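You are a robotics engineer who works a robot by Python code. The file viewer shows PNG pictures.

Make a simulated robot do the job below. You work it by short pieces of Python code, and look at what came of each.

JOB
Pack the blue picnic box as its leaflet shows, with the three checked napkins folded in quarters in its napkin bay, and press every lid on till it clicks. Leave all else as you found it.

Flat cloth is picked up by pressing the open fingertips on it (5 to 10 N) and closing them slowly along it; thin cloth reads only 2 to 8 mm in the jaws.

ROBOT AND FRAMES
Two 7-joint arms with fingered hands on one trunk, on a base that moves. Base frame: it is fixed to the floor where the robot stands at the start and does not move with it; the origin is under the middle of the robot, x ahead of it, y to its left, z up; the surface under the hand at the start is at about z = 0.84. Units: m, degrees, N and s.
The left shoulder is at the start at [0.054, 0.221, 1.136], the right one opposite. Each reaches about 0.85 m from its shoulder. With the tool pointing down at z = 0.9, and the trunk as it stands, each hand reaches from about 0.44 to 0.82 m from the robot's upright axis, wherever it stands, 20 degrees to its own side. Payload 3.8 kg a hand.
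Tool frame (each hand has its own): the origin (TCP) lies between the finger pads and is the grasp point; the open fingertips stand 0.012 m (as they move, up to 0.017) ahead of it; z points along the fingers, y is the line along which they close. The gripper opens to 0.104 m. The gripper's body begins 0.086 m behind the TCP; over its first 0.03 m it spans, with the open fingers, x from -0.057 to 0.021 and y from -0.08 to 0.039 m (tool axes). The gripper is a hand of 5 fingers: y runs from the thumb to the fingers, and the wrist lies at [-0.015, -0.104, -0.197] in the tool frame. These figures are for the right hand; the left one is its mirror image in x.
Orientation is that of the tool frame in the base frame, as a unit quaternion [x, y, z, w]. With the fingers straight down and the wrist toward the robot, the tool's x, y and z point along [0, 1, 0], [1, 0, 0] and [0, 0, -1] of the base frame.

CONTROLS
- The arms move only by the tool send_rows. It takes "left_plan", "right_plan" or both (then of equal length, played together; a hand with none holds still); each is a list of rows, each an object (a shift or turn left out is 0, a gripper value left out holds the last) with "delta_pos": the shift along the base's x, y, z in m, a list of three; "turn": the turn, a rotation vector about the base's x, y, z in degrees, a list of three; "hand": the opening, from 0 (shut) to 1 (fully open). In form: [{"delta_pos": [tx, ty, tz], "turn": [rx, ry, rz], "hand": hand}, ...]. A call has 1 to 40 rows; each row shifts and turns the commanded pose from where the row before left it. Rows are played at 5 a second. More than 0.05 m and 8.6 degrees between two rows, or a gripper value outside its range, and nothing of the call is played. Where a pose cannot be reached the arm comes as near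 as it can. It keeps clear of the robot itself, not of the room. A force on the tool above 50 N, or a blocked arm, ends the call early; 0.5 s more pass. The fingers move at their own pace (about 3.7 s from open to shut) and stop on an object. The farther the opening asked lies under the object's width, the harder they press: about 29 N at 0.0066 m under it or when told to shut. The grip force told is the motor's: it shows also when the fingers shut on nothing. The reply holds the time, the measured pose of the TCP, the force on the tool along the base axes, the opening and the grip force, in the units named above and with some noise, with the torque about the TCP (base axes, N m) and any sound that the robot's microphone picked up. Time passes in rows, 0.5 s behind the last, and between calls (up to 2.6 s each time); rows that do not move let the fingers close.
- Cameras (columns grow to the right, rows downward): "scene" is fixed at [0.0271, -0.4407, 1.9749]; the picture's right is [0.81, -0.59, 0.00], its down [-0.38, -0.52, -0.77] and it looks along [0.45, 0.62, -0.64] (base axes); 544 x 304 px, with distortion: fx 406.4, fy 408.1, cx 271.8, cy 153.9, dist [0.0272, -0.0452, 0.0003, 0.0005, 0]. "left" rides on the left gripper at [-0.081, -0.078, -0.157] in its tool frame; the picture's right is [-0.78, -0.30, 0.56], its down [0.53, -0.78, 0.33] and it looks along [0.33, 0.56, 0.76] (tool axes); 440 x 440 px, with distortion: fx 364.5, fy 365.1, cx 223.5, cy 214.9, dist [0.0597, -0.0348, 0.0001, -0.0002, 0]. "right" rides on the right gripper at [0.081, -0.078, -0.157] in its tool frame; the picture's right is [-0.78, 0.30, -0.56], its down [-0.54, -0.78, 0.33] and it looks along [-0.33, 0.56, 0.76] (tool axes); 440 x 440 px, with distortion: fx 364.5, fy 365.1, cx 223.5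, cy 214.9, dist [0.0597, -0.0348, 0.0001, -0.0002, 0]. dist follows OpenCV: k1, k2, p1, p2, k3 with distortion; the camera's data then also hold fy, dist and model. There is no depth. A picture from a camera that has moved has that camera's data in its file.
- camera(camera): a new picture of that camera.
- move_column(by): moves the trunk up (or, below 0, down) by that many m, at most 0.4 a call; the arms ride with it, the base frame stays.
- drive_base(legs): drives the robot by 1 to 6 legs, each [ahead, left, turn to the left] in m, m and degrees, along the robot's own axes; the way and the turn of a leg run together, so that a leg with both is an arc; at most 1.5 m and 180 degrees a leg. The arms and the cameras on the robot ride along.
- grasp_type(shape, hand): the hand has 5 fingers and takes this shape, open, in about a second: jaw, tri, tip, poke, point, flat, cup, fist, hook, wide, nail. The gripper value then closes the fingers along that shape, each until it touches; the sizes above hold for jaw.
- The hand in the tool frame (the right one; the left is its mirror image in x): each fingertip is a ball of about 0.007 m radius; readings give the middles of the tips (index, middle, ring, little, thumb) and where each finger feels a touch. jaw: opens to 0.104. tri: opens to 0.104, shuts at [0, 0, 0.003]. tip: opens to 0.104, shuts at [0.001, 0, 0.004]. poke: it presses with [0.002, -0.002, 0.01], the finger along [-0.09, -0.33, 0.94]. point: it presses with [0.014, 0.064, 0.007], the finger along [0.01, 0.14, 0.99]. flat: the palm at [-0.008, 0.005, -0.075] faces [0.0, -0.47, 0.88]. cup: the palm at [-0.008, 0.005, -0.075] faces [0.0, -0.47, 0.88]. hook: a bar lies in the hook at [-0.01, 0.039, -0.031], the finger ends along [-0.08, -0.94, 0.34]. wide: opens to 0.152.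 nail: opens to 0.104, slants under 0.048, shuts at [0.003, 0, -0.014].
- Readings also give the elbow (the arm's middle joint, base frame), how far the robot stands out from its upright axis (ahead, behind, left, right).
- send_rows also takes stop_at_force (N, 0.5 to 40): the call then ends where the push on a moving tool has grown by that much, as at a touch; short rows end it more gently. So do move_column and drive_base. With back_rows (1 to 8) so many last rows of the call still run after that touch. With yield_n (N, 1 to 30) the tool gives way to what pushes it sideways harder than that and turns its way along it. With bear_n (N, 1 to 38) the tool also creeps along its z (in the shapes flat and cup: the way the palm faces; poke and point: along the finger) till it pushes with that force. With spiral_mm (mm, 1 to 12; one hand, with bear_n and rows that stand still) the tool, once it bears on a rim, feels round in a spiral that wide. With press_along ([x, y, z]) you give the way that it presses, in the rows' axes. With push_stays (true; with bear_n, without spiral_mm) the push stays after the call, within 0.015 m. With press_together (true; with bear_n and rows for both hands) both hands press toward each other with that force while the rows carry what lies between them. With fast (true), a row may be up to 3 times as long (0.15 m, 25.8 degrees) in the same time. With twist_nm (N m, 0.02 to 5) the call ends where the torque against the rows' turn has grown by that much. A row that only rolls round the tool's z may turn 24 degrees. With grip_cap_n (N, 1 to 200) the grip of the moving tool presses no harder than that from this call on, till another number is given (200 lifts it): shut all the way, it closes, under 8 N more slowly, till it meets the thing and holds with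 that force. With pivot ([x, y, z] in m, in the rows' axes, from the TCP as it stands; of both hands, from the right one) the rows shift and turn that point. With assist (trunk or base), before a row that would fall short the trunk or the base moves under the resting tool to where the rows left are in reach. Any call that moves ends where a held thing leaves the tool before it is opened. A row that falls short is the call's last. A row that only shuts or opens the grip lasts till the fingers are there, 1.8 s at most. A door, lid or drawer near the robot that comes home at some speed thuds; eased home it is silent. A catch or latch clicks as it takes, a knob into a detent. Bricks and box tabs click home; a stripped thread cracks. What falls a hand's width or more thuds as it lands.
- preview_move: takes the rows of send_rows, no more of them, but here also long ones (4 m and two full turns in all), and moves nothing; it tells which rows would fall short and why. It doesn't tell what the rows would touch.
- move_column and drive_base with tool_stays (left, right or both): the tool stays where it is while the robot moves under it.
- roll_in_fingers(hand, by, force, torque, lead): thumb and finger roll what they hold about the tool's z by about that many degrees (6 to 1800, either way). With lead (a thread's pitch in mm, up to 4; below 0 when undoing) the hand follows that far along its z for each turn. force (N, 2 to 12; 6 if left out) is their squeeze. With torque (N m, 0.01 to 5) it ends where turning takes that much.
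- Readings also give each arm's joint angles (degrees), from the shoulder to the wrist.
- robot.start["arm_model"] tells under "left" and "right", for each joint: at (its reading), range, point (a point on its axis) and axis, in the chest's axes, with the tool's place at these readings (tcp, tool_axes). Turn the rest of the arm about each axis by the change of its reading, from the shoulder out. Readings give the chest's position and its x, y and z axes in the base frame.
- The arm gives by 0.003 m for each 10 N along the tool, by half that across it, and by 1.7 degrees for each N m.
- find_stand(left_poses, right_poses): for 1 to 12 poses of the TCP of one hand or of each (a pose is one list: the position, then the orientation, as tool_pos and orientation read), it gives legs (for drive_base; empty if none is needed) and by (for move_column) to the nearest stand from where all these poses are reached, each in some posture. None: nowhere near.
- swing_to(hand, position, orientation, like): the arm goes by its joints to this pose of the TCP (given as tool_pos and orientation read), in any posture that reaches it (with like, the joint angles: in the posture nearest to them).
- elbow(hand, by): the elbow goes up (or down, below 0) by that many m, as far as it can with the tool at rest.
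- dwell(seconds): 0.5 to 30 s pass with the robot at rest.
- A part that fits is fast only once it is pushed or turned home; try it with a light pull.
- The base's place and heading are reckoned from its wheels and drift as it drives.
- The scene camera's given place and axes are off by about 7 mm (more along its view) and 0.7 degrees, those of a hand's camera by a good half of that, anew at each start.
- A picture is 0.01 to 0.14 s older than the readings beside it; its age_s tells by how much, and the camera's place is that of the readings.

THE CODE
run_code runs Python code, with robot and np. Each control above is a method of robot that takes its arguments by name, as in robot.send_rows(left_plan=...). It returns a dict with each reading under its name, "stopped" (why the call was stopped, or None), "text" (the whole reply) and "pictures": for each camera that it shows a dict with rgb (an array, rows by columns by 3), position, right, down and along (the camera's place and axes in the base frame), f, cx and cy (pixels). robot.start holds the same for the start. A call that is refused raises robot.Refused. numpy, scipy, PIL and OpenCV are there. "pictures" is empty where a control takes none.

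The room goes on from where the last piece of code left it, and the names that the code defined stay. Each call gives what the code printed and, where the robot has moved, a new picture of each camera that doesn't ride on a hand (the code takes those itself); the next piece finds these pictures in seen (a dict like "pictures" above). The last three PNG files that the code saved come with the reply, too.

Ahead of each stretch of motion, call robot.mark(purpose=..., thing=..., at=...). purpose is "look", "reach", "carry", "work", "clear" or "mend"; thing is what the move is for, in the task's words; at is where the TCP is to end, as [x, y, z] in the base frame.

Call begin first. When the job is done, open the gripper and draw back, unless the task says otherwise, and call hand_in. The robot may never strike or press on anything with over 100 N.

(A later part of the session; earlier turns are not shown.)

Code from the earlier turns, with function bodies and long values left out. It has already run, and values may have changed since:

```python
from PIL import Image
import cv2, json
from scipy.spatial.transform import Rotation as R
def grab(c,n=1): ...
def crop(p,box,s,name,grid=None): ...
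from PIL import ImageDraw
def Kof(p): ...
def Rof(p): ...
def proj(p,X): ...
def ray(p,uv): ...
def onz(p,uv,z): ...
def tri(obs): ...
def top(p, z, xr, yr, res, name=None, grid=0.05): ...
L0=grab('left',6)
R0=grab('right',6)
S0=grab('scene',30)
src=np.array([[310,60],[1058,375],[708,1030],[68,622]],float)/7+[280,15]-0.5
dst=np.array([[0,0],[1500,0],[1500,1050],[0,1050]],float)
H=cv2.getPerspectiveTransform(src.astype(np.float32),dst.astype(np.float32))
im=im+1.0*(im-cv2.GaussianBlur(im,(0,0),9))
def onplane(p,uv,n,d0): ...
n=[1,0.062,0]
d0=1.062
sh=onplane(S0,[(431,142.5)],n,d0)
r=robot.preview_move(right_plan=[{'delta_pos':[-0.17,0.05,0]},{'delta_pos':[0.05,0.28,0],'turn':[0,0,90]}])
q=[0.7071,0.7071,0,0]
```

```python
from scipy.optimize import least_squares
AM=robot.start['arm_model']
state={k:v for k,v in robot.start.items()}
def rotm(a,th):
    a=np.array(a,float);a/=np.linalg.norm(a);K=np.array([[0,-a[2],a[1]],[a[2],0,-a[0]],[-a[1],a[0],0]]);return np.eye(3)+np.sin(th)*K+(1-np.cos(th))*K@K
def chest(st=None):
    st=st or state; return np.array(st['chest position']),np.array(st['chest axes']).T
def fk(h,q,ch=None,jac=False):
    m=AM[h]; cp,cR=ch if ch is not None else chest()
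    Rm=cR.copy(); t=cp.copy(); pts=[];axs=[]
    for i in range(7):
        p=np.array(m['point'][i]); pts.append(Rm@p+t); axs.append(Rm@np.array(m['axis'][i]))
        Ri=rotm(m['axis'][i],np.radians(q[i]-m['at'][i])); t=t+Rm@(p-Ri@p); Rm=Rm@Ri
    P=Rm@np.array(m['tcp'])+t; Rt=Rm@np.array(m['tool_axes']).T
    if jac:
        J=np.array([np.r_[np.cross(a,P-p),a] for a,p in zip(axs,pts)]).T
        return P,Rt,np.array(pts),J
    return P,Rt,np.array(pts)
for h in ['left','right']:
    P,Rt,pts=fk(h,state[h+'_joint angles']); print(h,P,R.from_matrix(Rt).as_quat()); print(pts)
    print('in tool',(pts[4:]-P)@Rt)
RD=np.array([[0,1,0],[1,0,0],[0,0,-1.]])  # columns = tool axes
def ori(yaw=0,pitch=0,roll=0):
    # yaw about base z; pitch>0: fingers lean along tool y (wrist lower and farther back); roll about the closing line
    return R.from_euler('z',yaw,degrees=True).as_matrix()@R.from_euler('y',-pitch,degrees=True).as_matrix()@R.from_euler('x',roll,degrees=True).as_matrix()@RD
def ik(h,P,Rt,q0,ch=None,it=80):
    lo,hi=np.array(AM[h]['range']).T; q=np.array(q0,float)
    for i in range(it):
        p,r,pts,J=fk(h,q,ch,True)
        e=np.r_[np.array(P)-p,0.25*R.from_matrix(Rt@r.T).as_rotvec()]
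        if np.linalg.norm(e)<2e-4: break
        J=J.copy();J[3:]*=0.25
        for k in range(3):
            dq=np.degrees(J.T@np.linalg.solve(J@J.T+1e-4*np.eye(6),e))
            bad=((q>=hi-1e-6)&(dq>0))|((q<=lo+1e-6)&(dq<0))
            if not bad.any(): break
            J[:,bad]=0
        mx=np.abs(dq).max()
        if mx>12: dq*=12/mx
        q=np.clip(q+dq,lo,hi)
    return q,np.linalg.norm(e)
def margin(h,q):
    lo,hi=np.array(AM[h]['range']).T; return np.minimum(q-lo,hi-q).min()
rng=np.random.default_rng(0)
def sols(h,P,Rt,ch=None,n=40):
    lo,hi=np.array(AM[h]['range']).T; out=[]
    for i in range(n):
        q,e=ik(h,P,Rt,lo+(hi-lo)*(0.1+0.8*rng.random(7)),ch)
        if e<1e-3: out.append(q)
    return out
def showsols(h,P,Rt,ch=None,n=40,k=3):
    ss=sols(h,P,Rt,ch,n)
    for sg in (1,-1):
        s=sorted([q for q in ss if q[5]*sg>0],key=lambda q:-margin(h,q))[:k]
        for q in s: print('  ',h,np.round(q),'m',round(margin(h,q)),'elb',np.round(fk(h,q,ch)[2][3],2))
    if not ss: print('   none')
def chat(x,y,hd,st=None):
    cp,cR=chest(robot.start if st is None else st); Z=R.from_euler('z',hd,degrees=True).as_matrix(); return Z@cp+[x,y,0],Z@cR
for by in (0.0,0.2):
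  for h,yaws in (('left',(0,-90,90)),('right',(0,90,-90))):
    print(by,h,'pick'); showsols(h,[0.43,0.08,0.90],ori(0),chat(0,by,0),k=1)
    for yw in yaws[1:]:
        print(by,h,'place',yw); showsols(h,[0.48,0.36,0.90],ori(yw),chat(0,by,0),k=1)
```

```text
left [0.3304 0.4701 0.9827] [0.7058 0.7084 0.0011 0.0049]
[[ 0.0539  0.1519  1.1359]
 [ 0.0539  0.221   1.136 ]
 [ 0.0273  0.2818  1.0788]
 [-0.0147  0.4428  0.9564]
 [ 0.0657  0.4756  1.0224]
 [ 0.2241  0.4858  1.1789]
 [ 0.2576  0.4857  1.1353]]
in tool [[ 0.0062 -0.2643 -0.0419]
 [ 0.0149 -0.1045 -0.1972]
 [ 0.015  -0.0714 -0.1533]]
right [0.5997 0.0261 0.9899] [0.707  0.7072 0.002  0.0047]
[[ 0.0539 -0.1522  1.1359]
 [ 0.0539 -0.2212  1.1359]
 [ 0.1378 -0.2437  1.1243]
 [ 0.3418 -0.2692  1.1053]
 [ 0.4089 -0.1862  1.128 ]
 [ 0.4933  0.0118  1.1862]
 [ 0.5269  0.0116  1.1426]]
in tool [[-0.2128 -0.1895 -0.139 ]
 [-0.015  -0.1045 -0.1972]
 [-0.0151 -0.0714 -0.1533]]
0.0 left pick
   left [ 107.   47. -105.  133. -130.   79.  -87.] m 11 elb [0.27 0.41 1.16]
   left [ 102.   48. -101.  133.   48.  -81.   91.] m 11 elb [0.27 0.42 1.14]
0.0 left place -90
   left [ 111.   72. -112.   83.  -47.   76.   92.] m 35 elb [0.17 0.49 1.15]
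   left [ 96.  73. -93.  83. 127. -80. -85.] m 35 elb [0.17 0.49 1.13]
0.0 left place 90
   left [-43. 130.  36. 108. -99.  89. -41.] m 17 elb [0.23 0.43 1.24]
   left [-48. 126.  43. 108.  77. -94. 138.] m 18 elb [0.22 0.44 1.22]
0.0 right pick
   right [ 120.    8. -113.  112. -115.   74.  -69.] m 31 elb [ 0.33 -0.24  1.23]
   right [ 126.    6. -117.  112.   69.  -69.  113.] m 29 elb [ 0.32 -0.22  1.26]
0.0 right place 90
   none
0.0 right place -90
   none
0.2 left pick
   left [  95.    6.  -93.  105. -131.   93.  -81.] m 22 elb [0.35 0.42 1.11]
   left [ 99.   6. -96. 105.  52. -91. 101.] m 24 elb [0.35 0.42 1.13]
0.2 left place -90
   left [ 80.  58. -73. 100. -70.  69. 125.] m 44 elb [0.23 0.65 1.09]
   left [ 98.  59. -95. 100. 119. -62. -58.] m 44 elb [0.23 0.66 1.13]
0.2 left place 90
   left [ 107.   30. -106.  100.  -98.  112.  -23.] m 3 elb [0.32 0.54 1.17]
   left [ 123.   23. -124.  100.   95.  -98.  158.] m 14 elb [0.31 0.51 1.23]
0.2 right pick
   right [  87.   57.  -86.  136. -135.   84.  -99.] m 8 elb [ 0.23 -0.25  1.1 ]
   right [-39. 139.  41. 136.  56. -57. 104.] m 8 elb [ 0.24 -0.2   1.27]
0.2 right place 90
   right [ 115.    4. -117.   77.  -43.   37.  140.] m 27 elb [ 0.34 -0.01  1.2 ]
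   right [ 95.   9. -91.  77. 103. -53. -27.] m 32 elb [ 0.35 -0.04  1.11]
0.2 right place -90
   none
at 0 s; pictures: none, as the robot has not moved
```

```python
qd=[0.7071,0.7071,0,0]
for x in np.arange(0.74,1.0,0.03):
    r=robot.find_stand(right_poses=[[float(x),-0.22,0.85]+qd]); print(round(x,2),r['legs'],r['by'])
for x in np.arange(0.2,0.5,0.04):
    r=robot.find_stand(right_poses=[[float(x),-0.1,0.88]+qd]); print(round(x,2),r['legs'],r['by'])
print(robot.preview_move(right_plan=[{'delta_pos':[0.22,-0.24,-0.13]}])['text'])
```

```text
0.74 [[0.075, 0.0, 0.0]] -0.1
0.77 [[0.075, 0.0, 0.0]] -0.1
0.8 [[0.075, 0.0, 0.0]] -0.2
0.83 [[0.075, 0.0, 0.0], [0.0, 0.0, 15.0]] -0.2
0.86 [[0.075, 0.0, 0.0], [0.0, 0.0, 30.0]] -0.1
0.89 [[0.075, -0.075, 0.0], [0.0, 0.0, 30.0]] -0.2
0.92 [[0.075, -0.075, 0.0], [0.0, 0.0, 30.0]] -0.2
0.95 [[0.15, -0.375, 0.0], [0.0, 0.0, 60.0]] -0.1
0.98 [[0.15, -0.375, 0.0], [0.0, 0.0, 60.0]] -0.1
0.2 [] 0.2
0.24 [] 0.2
0.28 [] 0.2
0.32 [] 0.1
0.36 [] 0.1
0.4 [] 0.0
0.44 [] 0.0
0.48 [] 0.0
right hand would fall short: row 1 (row 1: joint 7 at its end (1 is at the shoulder); short by 0.063 m and 0.0 degrees; the last pose is in reach with the trunk moved by -0.1 m; with assist the robot looks for a place from which the rows are in reach)
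right fingertips at the last pose, as now bent (base frame): [[0.877, -0.208, 0.857], [0.878, -0.225, 0.856], [0.878, -0.242, 0.86], [0.876, -0.257, 0.879], [0.76, -0.214, 0.857]]
at 0 s; pictures: scene
```

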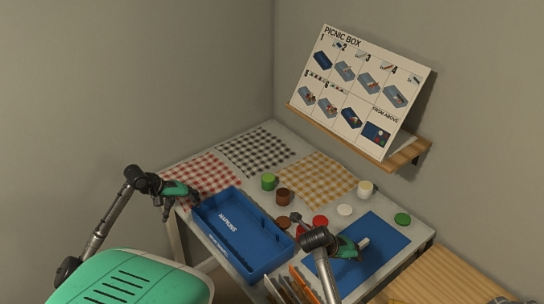

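```python
import re
P0=np.array(state['left_tool_pos'])
for z in (0.85,):
  for x in np.arange(0.74,1.0,0.02):
    t=robot.preview_move(left_plan=[{'delta_pos':list(np.array([x,0.22,z])-P0)}])['text'].split('\n')[0]
    print(round(x,2),t[:260])
```

```text
0.74 every row is in reach
0.76 every row is in reach
0.78 left hand would fall short: row 1 (row 1: the arm is stretched; short by 0.004 m and 0.0 degrees; the last pose is in reach with the trunk moved by -0.15 m; with assist the robot looks for a place from which the rows are in reach)
0.8 left hand would fall short: row 1 (row 1: the arm is stretched; short by 0.026 m and 0.0 degrees; the last pose is in reach with the trunk moved by -0.05 m; with assist the robot looks for a place from which the rows are in reach)
0.82 left hand would fall short: row 1 (row 1: the arm is stretched; short by 0.049 m and 0.0 degrees; the last pose is in reach with the trunk moved by -0.1 m; with assist the robot looks for a place from which the rows are in reach)
0.84 left hand would fall short: row 1 (row 1: the arm is stretched; short by 0.072 m and 0.0 degrees; the last pose is in reach with the trunk moved by -0.15 m; with assist the robot looks for a place from which the rows are in reach)
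0.86 left hand would fall short: row 1 (row 1: the arm is stretched; short by 0.094 m and 0.0 degrees; no clear posture reaches the last pose from here; it does with the base 0.1 m ahead and 0.0 to the left and the trunk moved by -0.15; with assist the robot looks 
0.88 left hand would fall short: row 1 (row 1: the arm is stretched; short by 0.116 m and 0.0 degrees; no clear posture reaches the last pose from here; it does with the base 0.1 m ahead and 0.0 to the left and the trunk moved by -0.15; with assist the robot looks 
0.9 left hand would fall short: row 1 (row 1: the arm is stretched; short by 0.138 m and 0.0 degrees; no clear posture reaches the last pose from here; it does with the base 0.2 m ahead and 0.0 to the left; with assist the robot looks for a place from which the ro
0.92 left hand would fall short: row 1 (row 1: the arm is stretched; short by 0.16 m and 0.0 degrees; no clear posture reaches the last pose from here; it does with the base 0.2 m ahead and 0.0 to the left; with assist the robot looks for a place from which the row
0.94 left hand would fall short: row 1 (row 1: the arm is stretched; short by 0.181 m and 0.0 degrees; no clear posture reaches the last pose from here; it does with the base 0.2 m ahead and 0.0 to the left and the trunk moved by -0.15; with assist the robot looks 
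0.96 left hand would fall short: row 1 (row 1: the arm is stretched; short by 0.204 m and 0.0 degrees; no clear posture reaches the last pose from here; it does with the base 0.2 m ahead and 0.0 to the left and the trunk moved by -0.15; with assist the robot looks 
0.98 left hand would fall short: row 1 (row 1: the arm is stretched; short by 0.224 m and 0.0 degrees; no clear posture reaches the last pose from here; it does with the base 0.2 m ahead and 0.0 to the left and the trunk moved by -0.15; with assist the robot looks
at 0 s; pictures: scene
```

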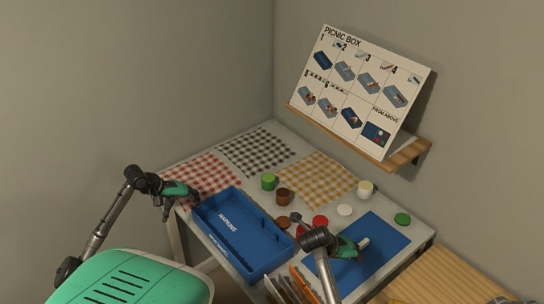

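```python
from scipy.spatial.transform import Slerp
from scipy.interpolate import PchipInterpolator
def upd(r):
    for k,v in r.items():
        if k not in('pictures',): state[k]=v
    return r
def pose(h): return np.array(state[h+'_tool_pos'],float),R.from_quat(state[h+'_orientation']).as_matrix()
def ypr(Rt):
    e=R.from_matrix(Rt@RD.T).as_euler('ZYX',degrees=True); return np.array([e[0],-e[1],e[2]])
def path(h,wps,v=0.035,w=7.0,n=None,start=None,ease=True):
    # wps: list of (P,Rt) ; returns list of poses
    P0,R0_=start if start is not None else pose(h)
    Ps=[P0];Rs=[R0_]
    for P,Rt in wps:
        Ps.append(np.array(P,float) if P is not None else Ps[-1]); Rs.append(Rt if Rt is not None else Rs[-1])
    Ps=np.array(Ps); Rr=R.from_matrix(np.array(Rs))
    c=[max(np.linalg.norm(Ps[i+1]-Ps[i])/v,np.degrees((Rr[i+1]*Rr[i].inv()).magnitude())/w,1e-3) for i in range(len(Ps)-1)]
    s=np.r_[0,np.cumsum(c)]
    f=PchipInterpolator(s,Ps); sl=Slerp(s,Rr)
    N=n or int(np.ceil(s[-1]+(2 if ease else 0)))
    while True:
        wt=np.ones(N)
        if ease and N>=4: wt[0]=wt[-1]=0.35; wt[1]=wt[-2]=0.75
        u=np.minimum(np.cumsum(wt)/wt.sum()*s[-1],s[-1])
        PP=np.vstack([P0,f(u)]); RR=R.from_matrix(np.concatenate([[R0_],sl(u).as_matrix()]))
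        if np.linalg.norm(np.diff(PP,axis=0),axis=1).max()<0.0485 and np.degrees((RR[1:]*RR[:-1].inv()).magnitude()).max()<8.4: break
        N+=1
    return PP,RR
def torows(PP,RR,hand=None):
    rows=[]
    for i in range(1,len(PP)):
        rows.append({'delta_pos':[float(a) for a in PP[i]-PP[i-1]],'turn':[float(a) for a in (RR[i]*RR[i-1].inv()).as_rotvec(degrees=True)]})
    if hand is not None: rows[0]['hand']=float(hand)
    return rows
def plan(h,wps,hand=None,**k): return torows(*path(h,wps,**k),hand=hand)
def brief(r,hs=('left','right')):
    for h in hs:
        P,Rt=pose(h)
        print(h,P,'ypr',np.round(ypr(Rt),1),'F',state[h+'_wrist_force'],'open',state[h+'_opening'],'grip',state[h+'_grip_force'],'q',np.round(state[h+'_joint angles']),'elb',state[h+'_elbow'])
    skip=('left_','right_','t:','chest','trunk','robot x','stands')
    ex=[l for l in r['text'].split('\n') if not l.startswith(skip) or 'touch' in l or 'mean' in l]
    print('  t',r.get('t'),'stopped',r['stopped'],ex)
def send(left=None,right=None,quiet=False,**k):
    a={}
    if left is not None and right is not None:
        n=max(len(left),len(right)); left=left+[{}]*(n-len(left)); right=right+[{}]*(n-len(right))
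    z={'delta_pos':[0,0,0]}
    if left is not None: a['left_plan']=[x or z for x in left]
    if right is not None: a['right_plan']=[x or z for x in right]
    r=upd(robot.send_rows(**a,**k))
    if not quiet: brief(r,[h for h,x in(('left',left),('right',right)) if x is not None])
    return r
def prev(left=None,right=None):
    a={}
    if left is not None and right is not None:
        n=max(len(left),len(right)); z={'delta_pos':[0,0,0]}; left=left+[z]*(n-len(left)); right=right+[z]*(n-len(right))
    if left is not None: a['left_plan']=left
    if right is not None: a['right_plan']=right
    t=robot.preview_move(**a)['text']; t='\n'.join(l for l in t.split('\n') if 'fingertips' not in l); print(t[:700]); return 'every row is in reach' in t
LOG={}
def snap(name,c,n=4):
    p=grab(c,n)
    if c!='scene':
        p['tool']=pose(c); p['cam']=c; p['base']=list(state['robot x, y, heading']); p['tips']=state[c+'_fingertips']; p['q']=state[c+'_joint angles']
    LOG[name]=p; return p
def show(p,name,s=2.4,box=None,grid=20):
    crop(p,box or (0,0,p['rgb'].shape[1],p['rgb'].shape[0]),s,name,grid)
for nm,p,c in(('L0',L0,'left'),('R0',R0,'right')):
    p['tool']=pose(c);p['cam']=c;p['base']=list(state['robot x, y, heading']);p['tips']=state[c+'_fingertips'];LOG[nm]=p
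def simcam(h,P,Rt):
    p0=LOG['L0' if h=='left' else 'R0']; P0,R0_=p0['tool']; M=Rt@R0_.T
    p=dict(p0); p['position']=np.array(P)+M@(p0['position']-P0)
    for k in('right','down','along'): p[k]=M@p0[k]
    return p
LF=np.array([[0.853,0.126,1.16],[0.828,0.55,1.16],[0.97,0.135,1.43],[0.945,0.56,1.43]])
for P,o in(([0.55,0.42,1.20],(-25,62,0)),([0.52,0.44,1.18],(-25,58,0))):
    print(proj(simcam('left',P,ori(*o)),LF).round(),simcam('left',P,ori(*o))['position'])
    prev(left=plan('left',[(P,ori(*o))]))
```

```text
[[420. 191.]
 [149. 364.]
 [291.  83.]
 [ 75. 201.]] [0.3566 0.4203 1.2062]
every row is in reach
[[399. 160.]
 [154. 325.]
 [278.  59.]
 [ 73. 178.]] [0.3274 0.44   1.1984]
every row is in reach
at 0 s; pictures: scene
```

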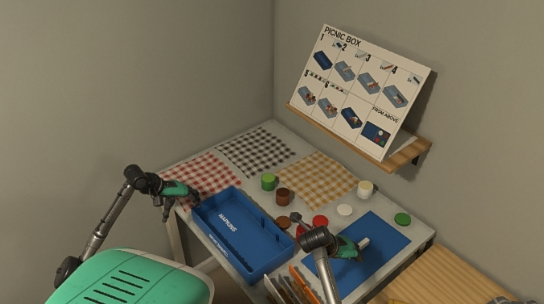

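```python
maskL=np.zeros((440,440),np.uint8)
cv2.fillPoly(maskL,[np.array([(0,190),(60,150),(105,140),(170,160),(214,185),(212,203),(190,218),(165,228),(150,255),(190,305),(215,340),(262,360),(280,400),(275,428),(250,425),(205,408),(140,380),(75,345),(30,440),(0,440)])],1)
g=np.array([LF[0]*(1-a)*(1-b)+LF[1]*a*(1-b)+LF[2]*(1-a)*b+LF[3]*a*b for a in np.linspace(0.03,.97,7) for b in np.linspace(0.05,.9,5)])
best=[]
for i in range(20000):
    P=np.array([0.35,0.35,1.05])+rng.random(3)*[0.25,0.25,0.25]; o=np.array([-50,30,-20])+rng.random(3)*[50,40,40]
    uv=proj(simcam('left',P,ori(*o)),g)
    if uv.min()<4 or uv.max()>435: continue
    if maskL[uv[:,1].astype(int),uv[:,0].astype(int)].any(): continue
    best.append((cv2.contourArea(cv2.convexHull(uv.astype(np.float32))),P,o))
best.sort(key=lambda a:-a[0])
for b in best[:8]: print(round(b[0]),b[1],b[2].round())
```

```text
26578 [0.3795 0.5534 1.2005] [ -6.  45. -18.]
25806 [0.4448 0.5725 1.2897] [-49.  57.  19.]
25093 [0.4091 0.4733 1.2189] [-32.  67.  11.]
24858 [0.4277 0.5485 1.2539] [-47.  62.  19.]
24845 [0.355  0.4534 1.16  ] [-22.  55.  20.]
24528 [0.3593 0.3821 1.2451] [-21.  66.  10.]
24508 [0.3565 0.3546 1.2507] [-15.  62.   8.]
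24103 [0.3513 0.389  1.2479] [-20.  61.  11.]
at 0 s; pictures: none, as the robot has not moved
```

```python
robot.mark(purpose='look',thing='leaflet',at=[0.47,0.46,1.19])
print(proj(simcam('left',[0.47,0.46,1.19],ori(-18,52,0)),LF).round())
rows=plan('left',[([0.47,0.46,1.19],ori(-18,52,0))])
if prev(left=rows):
    send(left=rows)
    p=snap('Lleaf','left',8); show(p,'a.png',3,grid=None)
```

```text
[[416. 118.]
 [189. 280.]
 [296.  12.]
 [103. 147.]]
every row is in reach
left [0.4697 0.4596 1.1906] ypr [-17.8  51.8  -0. ] F [-0.2, 0.1, 0.2] open 0.1037 grip 0.1 q [ 13.  50.  51. 112.  91. -64. -21.] elb [0.0849, 0.4599, 0.9681]
  t 2.5 stopped None ["left joints allow a turn about the tool's z of: [160.0, -210.0]"]
at 2 s; pictures: scene, a.png
```

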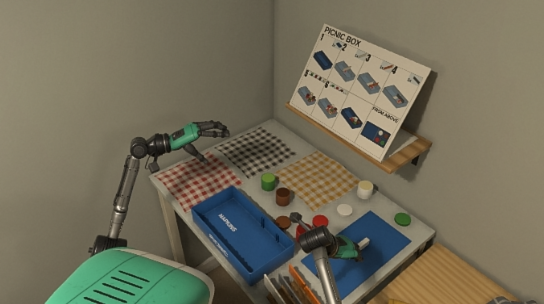

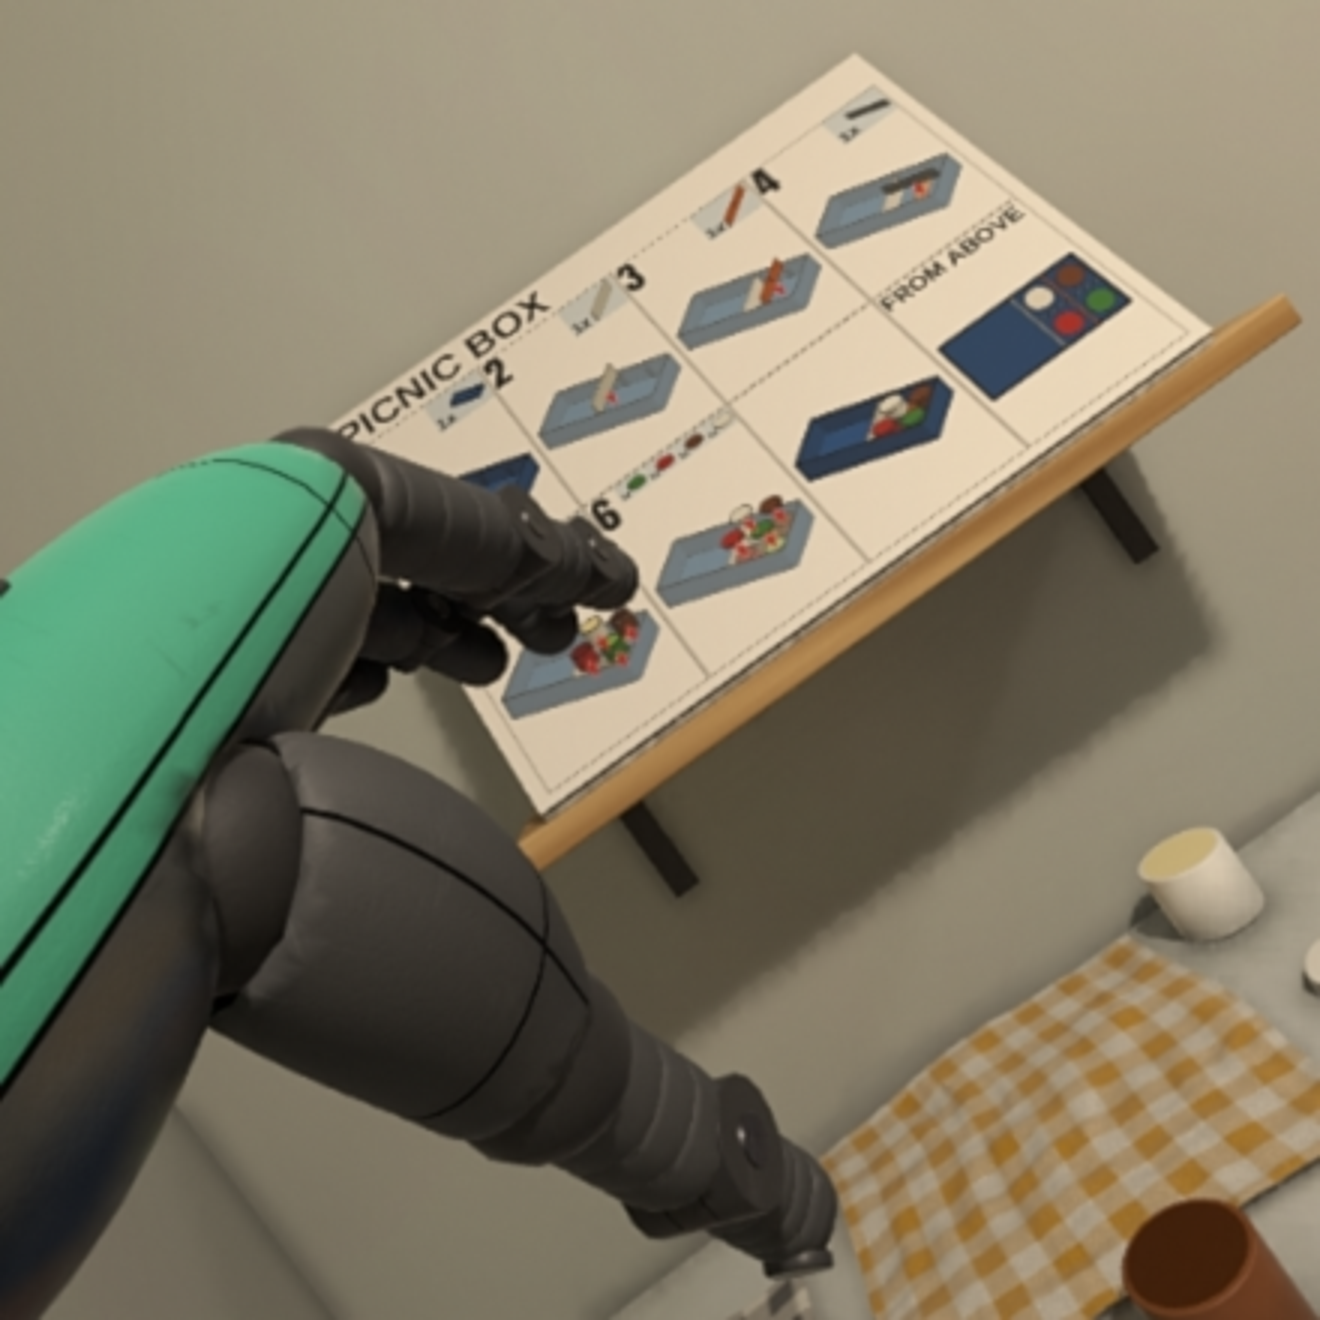

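```python
p=LOG['Lleaf']=snap('Lleaf','left',16)
show(p,'a.png',6,(150,15,410,250),None)
S1=snap('S1','scene',12)
print('leaflet br',tri([(S1,(381,162)),(p,(404,110))]))
print('leaflet bl',tri([(S1,(289.5,103.5)),(p,(180,271))]))
print('leaflet tr',tri([(S1,(430.6,68)),(p,(285,17.5))]))
print('shelf fr',tri([(S1,(390,170)),(p,(428,98))]))
print('white pot top',tri([(S1,(364.5,184.5)),(p,(393,284))]))
print('bracket r bottom',tri([(S1,(414,164)),(p,(383,185))]))
print('yellow corner',tri([(S1,(359,181)),(p,(375,311))]))
```

```text
leaflet br (array([0.8522, 0.1291, 1.1718]), [0.0099, 0.0099])
leaflet bl (array([0.8216, 0.5475, 1.1723]), [0.0073, 0.0073])
leaflet tr (array([0.9988, 0.141 , 1.434 ]), [0.0082, 0.0082])
shelf fr (array([0.8514, 0.0911, 1.1664]), [0.0093, 0.0093])
white pot top (array([0.9766, 0.263 , 0.9019]), [0.0096, 0.0096])
bracket r bottom (array([1.062 , 0.1404, 1.0491]), [0.0105, 0.0105])
yellow corner (array([1.0075, 0.3153, 0.8631]), [0.0097, 0.0097])
at 2 s; pictures: a.png
```

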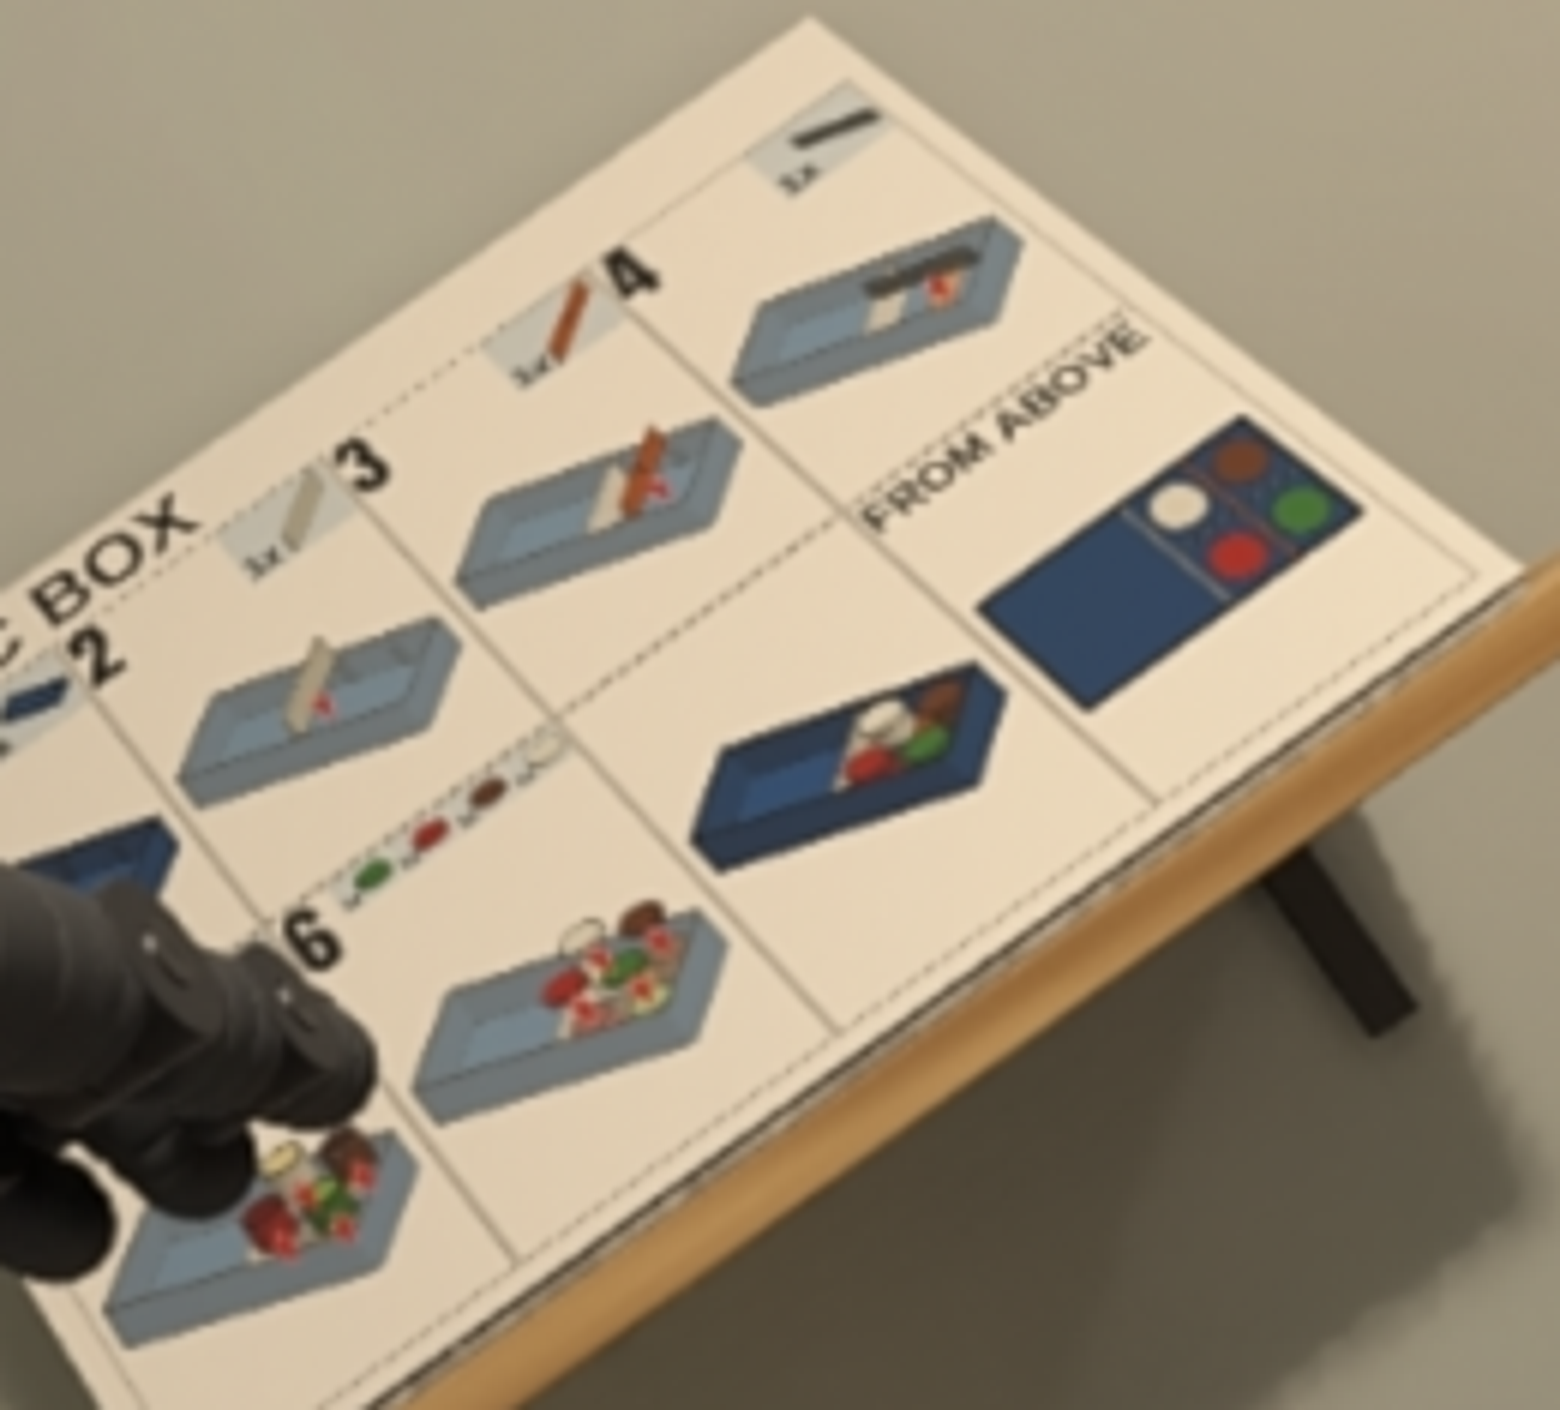

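```python
def simpath(h,wps,ch=None,q0=None,start=None):
    PP,RR=path(h,wps,start=start); q=np.array(q0 if q0 is not None else state[h+'_joint angles'],float); out=[]
    for P,r in zip(PP,RR.as_matrix()):
        q,e=ik(h,P,r,q,ch); out.append((q,e))
    return out
lw=[([0.44,0.27,1.05],ori(-8,0,0))]
rw=[([0.50,-0.27,1.06],ori(0,10,0))]
prev(left=plan('left',lw),right=plan('right',rw))
lw2=lw+[([0.42,0.08,1.0],ori(-3)),([0.42,0.08,0.89],ori(-3))]
prev(left=plan('left',lw2),right=plan('right',rw))
lw3=lw2+[([0.42,0.08,1.02],ori(-3)),([0.47,0.36,1.02],ori(-87)),([0.47,0.36,0.9],ori(-87))]
rows=[]
P,Rt=pose('left')
for P2,R2 in lw3:
    rows.append({'delta_pos':list(np.array(P2)-P),'turn':list(R.from_matrix(R2@Rt.T).as_rotvec(degrees=True))}); P,Rt=np.array(P2),R2
prev(left=rows,right=[{'delta_pos':[-0.1,-0.3,0.07]}])
for q,e in simpath('left',lw3)[::3]: print(q.round(),round(e,4),fk('left',q)[2][3])
```

```text
every row is in reach
every row is in reach
every row is in reach
[ 13.  50.  51. 112.  91. -64. -21.] 0.0 [0.0845 0.4596 0.9676]
[  6.  53.  50. 122.  82. -69.  -7.] 0.0 [0.0651 0.4679 0.9774]
[  2.  66.  40. 130.  75. -77.  16.] 0.0001 [0.0646 0.4951 1.0312]
[  2. 102.  24. 131.  87. -66.  41.] 0.0 [0.0886 0.5043 1.2039]
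[-12. 131.  37. 136.  86. -54.  74.] 0.0001 [0.1477 0.4305 1.3185]
[-20. 147.  44. 135.  82. -52.  94.] 0.0 [0.1959 0.3628 1.3497]
[-42. 147.  44. 135.  55. -57. 109.] 0.0 [0.2665 0.3628 1.2798]
[-26. 141.  51. 135.  80. -59.  91.] 0.0 [0.2083 0.3859 1.323 ]
[-25. 130.  50. 135.  84. -54.  67.] 0.0 [0.1827 0.4301 1.2963]
[-24. 109.  45. 129.  98. -52.  17.] 0.0 [0.1335 0.4907 1.2195]
[-27. 100.  46. 112. 119. -63. -32.] 0.0 [0.1115 0.5054 1.1796]
[-34. 105.  47.  92. 135. -78. -67.] 0.0 [0.1336 0.4975 1.1932]
[-40. 108.  47.  86. 139. -80. -81.] 0.0 [0.1514 0.4913 1.195 ]
[-49. 109.  44.  87. 140. -70. -89.] 0.0 [0.1612 0.491  1.1772]
at 2 s; pictures: scene
```

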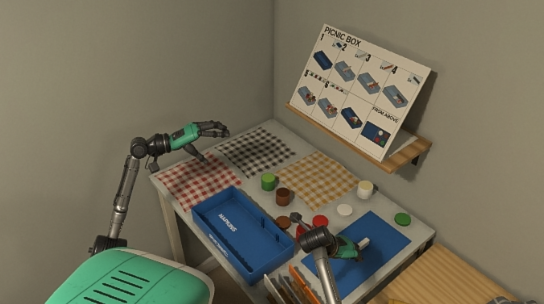

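```python
robot.mark(purpose='reach',thing='white divider',at=[0.44,0.27,1.05])
a=plan('left',lw); b=plan('right',rw,n=len(a))
send(left=a,right=b)
p=snap('L2','left',6); show(p,'a.png',3)
S2=snap('S2','scene',12); show(S2,'b.png',5,(150,110,450,304),10)
R1=snap('R1','right',4); show(R1,'c.png',2)
print(state['chest position'],state['robot x, y, heading'])
```

```text
left [0.4404 0.2699 1.0498] ypr [-8.   0.2  0. ] F [-0.1, 0.4, 0.1] open 0.1037 grip 0.1 q [  3. 100.  24. 130.  87. -67.  40.] elb [0.087, 0.506, 1.196]
right [ 0.4992 -0.2704  1.0612] ypr [ 0.3  9.8 -0.1] F [-0.5, 0.4, -0.1] open 0.1037 grip 0.0 q [  84.   78.  -55.  127. -114.   76. -132.] elb [0.1381, -0.5021, 1.131]
  t 5.2 stopped None ["left joints allow a turn about the tool's z of: [200.0, -140.0]", "right joints allow a turn about the tool's z of: [320.0, -30.0]"]
[0.0147, -0.0001, 1.1416] [-0.0028, -0.002, -0.1]
at 5 s; pictures: scene, a.png, b.png, c.png
```

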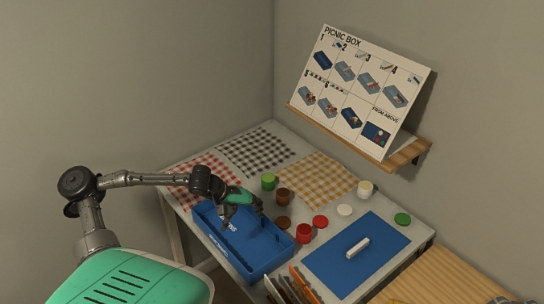

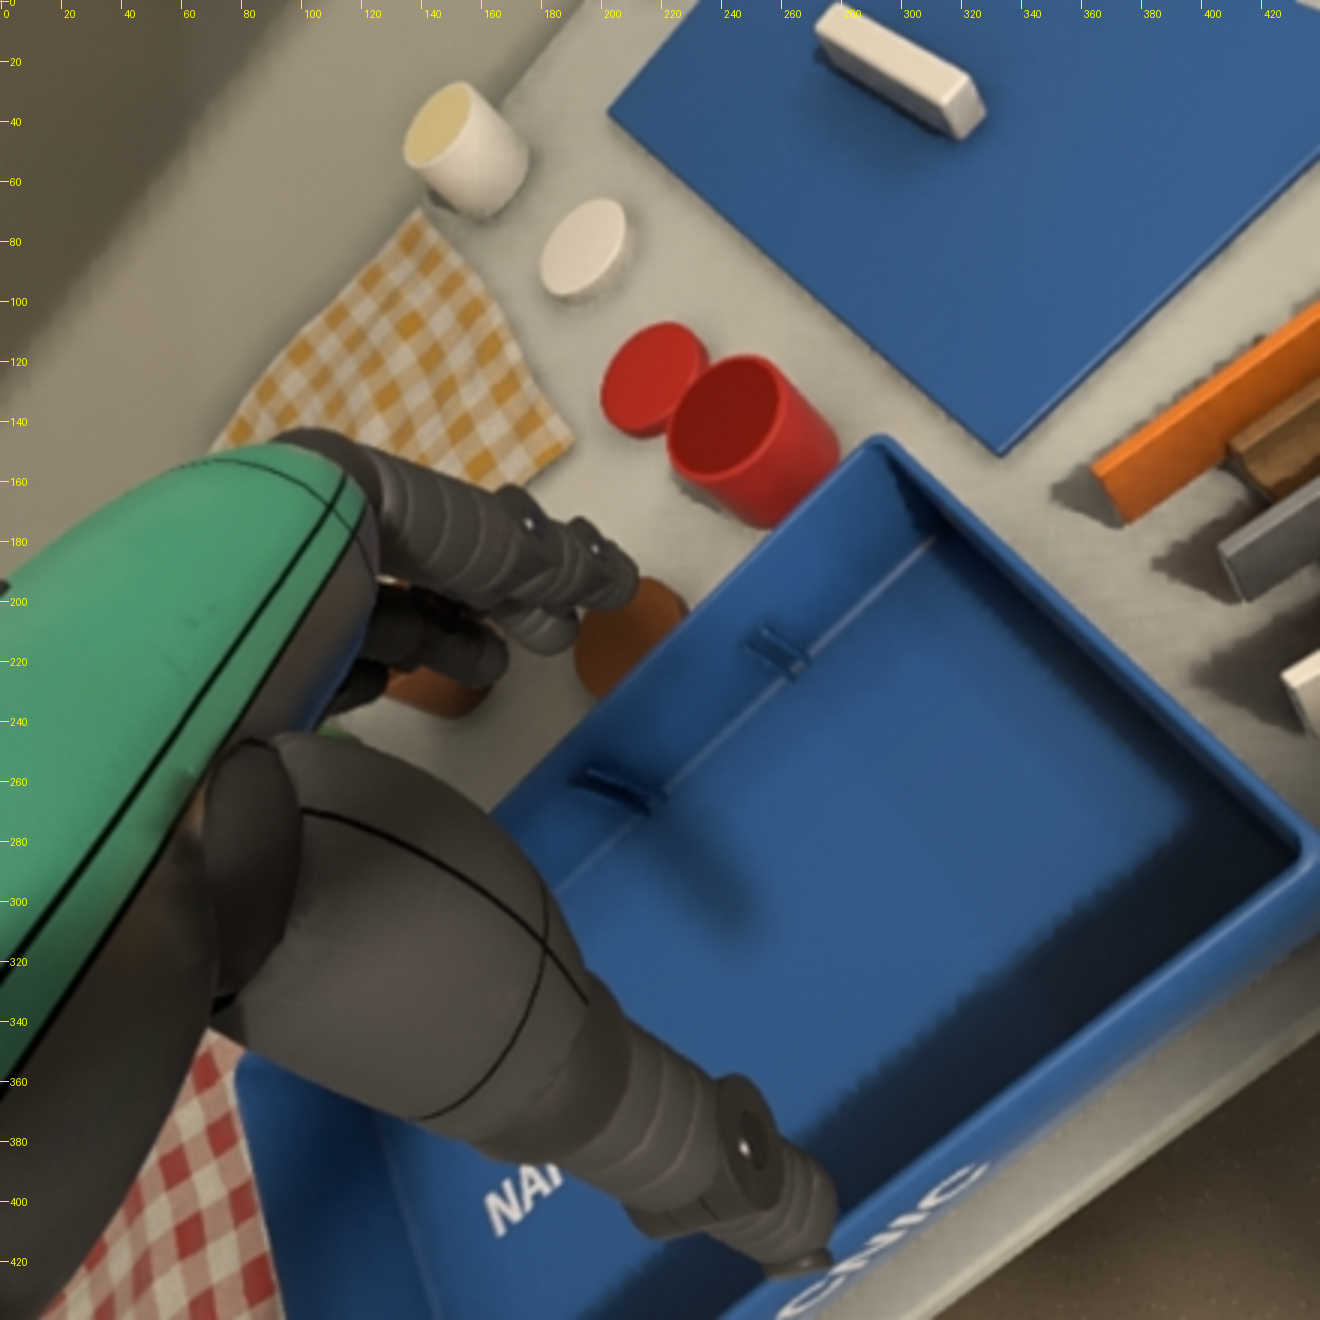

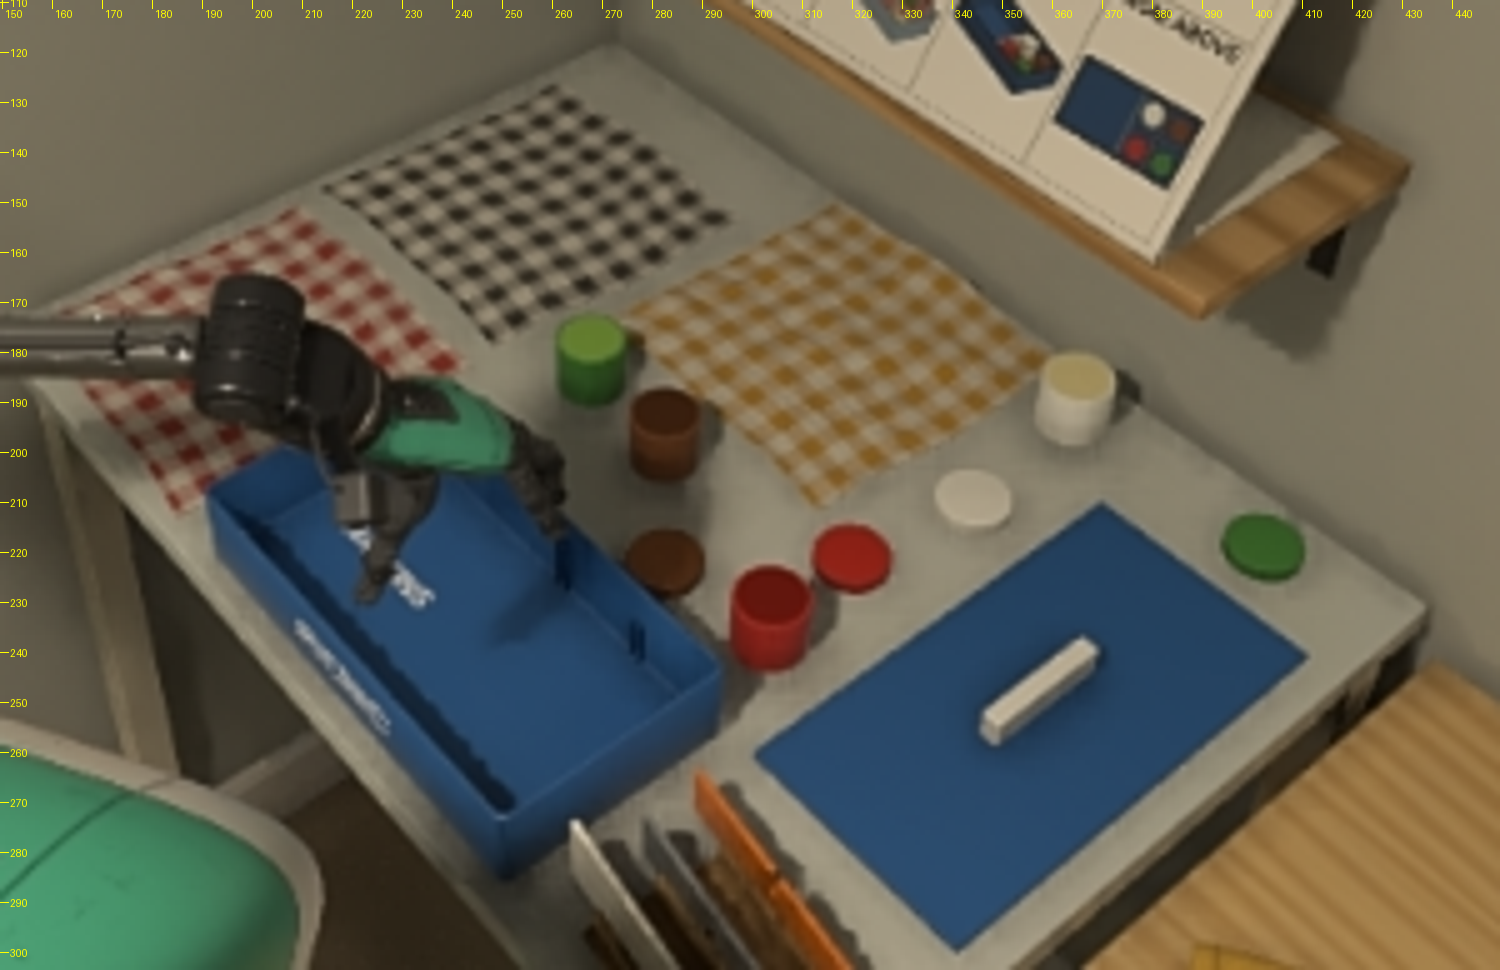

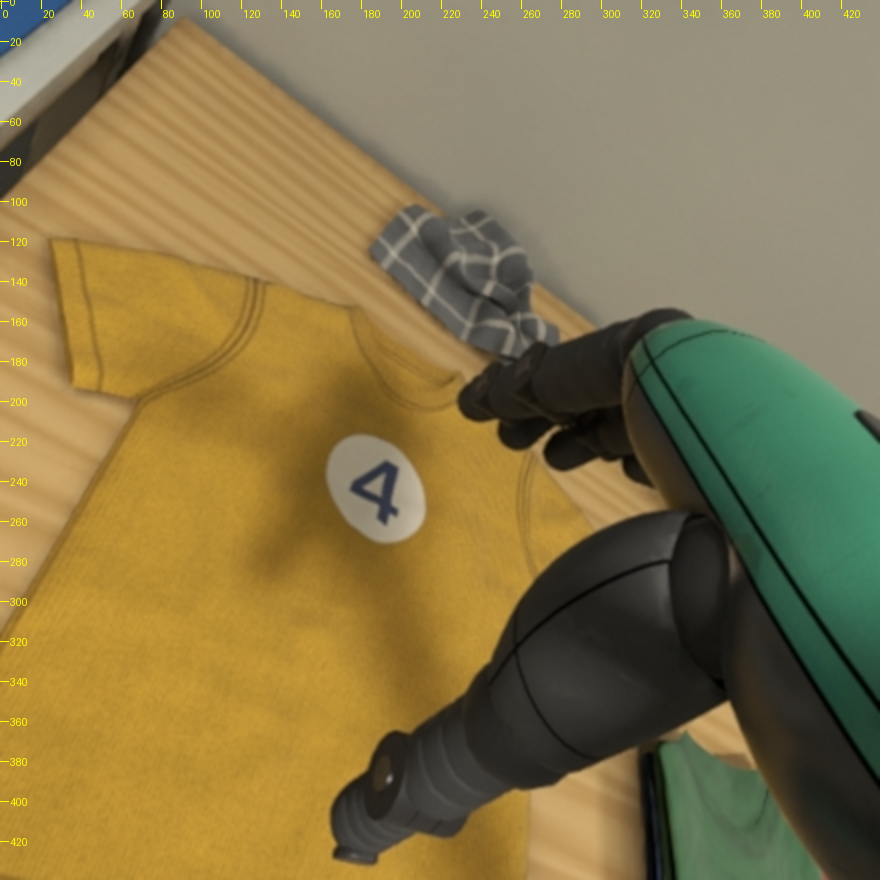

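```python
print('white tl',tri([(S2,(264,273.5)),(LOG['L2'],(429,225))]))
print('grey tl',tri([(S2,(279,273.5)),(LOG['L2'],(407.5,183))]))
print('orange tl',tri([(S2,(289,263.5)),(LOG['L2'],(365,155.5))]))
tp=[0.425,0.085,1.01]
print(proj(simcam('left',tp,ori(-3)),[[0.42,0.16,0.9],[0.41,-0.01,0.9],[0.51,0.16,0.88],[0.5,-0.01,0.88],[0.57,0.2,0.92],[0.39,0.2,0.92]]).round())
rows=plan('left',[(tp,ori(-3))],hand=0.4)
if prev(left=rows):
    robot.mark(purpose='reach',thing='white divider',at=tp)
    send(left=rows)
    p=snap('L3','left',6); show(p,'a.png',3)
    print(state['left_fingertips'])
```

```text
white tl (array([0.4455, 0.163 , 0.8979]), [0.0091, 0.0091])
grey tl (array([0.4908, 0.1472, 0.8801]), [0.0097, 0.0097])
orange tl (array([0.5342, 0.1545, 0.889 ]), [0.0095, 0.0095])
[[233. 364.]
 [444. 261.]
 [212. 274.]
 [371. 176.]
 [142. 238.]
 [192. 429.]]
every row is in reach
left [0.4246 0.0853 1.0099] ypr [-3.   0.3  0. ] F [0.1, 0.1, -0.2] open 0.0418 grip 0.0 q [-26. 140.  51. 134.  81. -59.  89.] elb [0.2041, 0.392, 1.3221]
  t 7.4 stopped None ["left joints allow a turn about the tool's z of: [150.0, -40.0]"]
[[-0.0064, 0.0282, 0.004], [0.0108, 0.0284, 0.0033], [0.0269, 0.0283, 0.0], [0.0421, 0.0299, -0.0126], [-0.0001, -0.0288, 0.003]]
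at 7 s; pictures: scene, a.png
```

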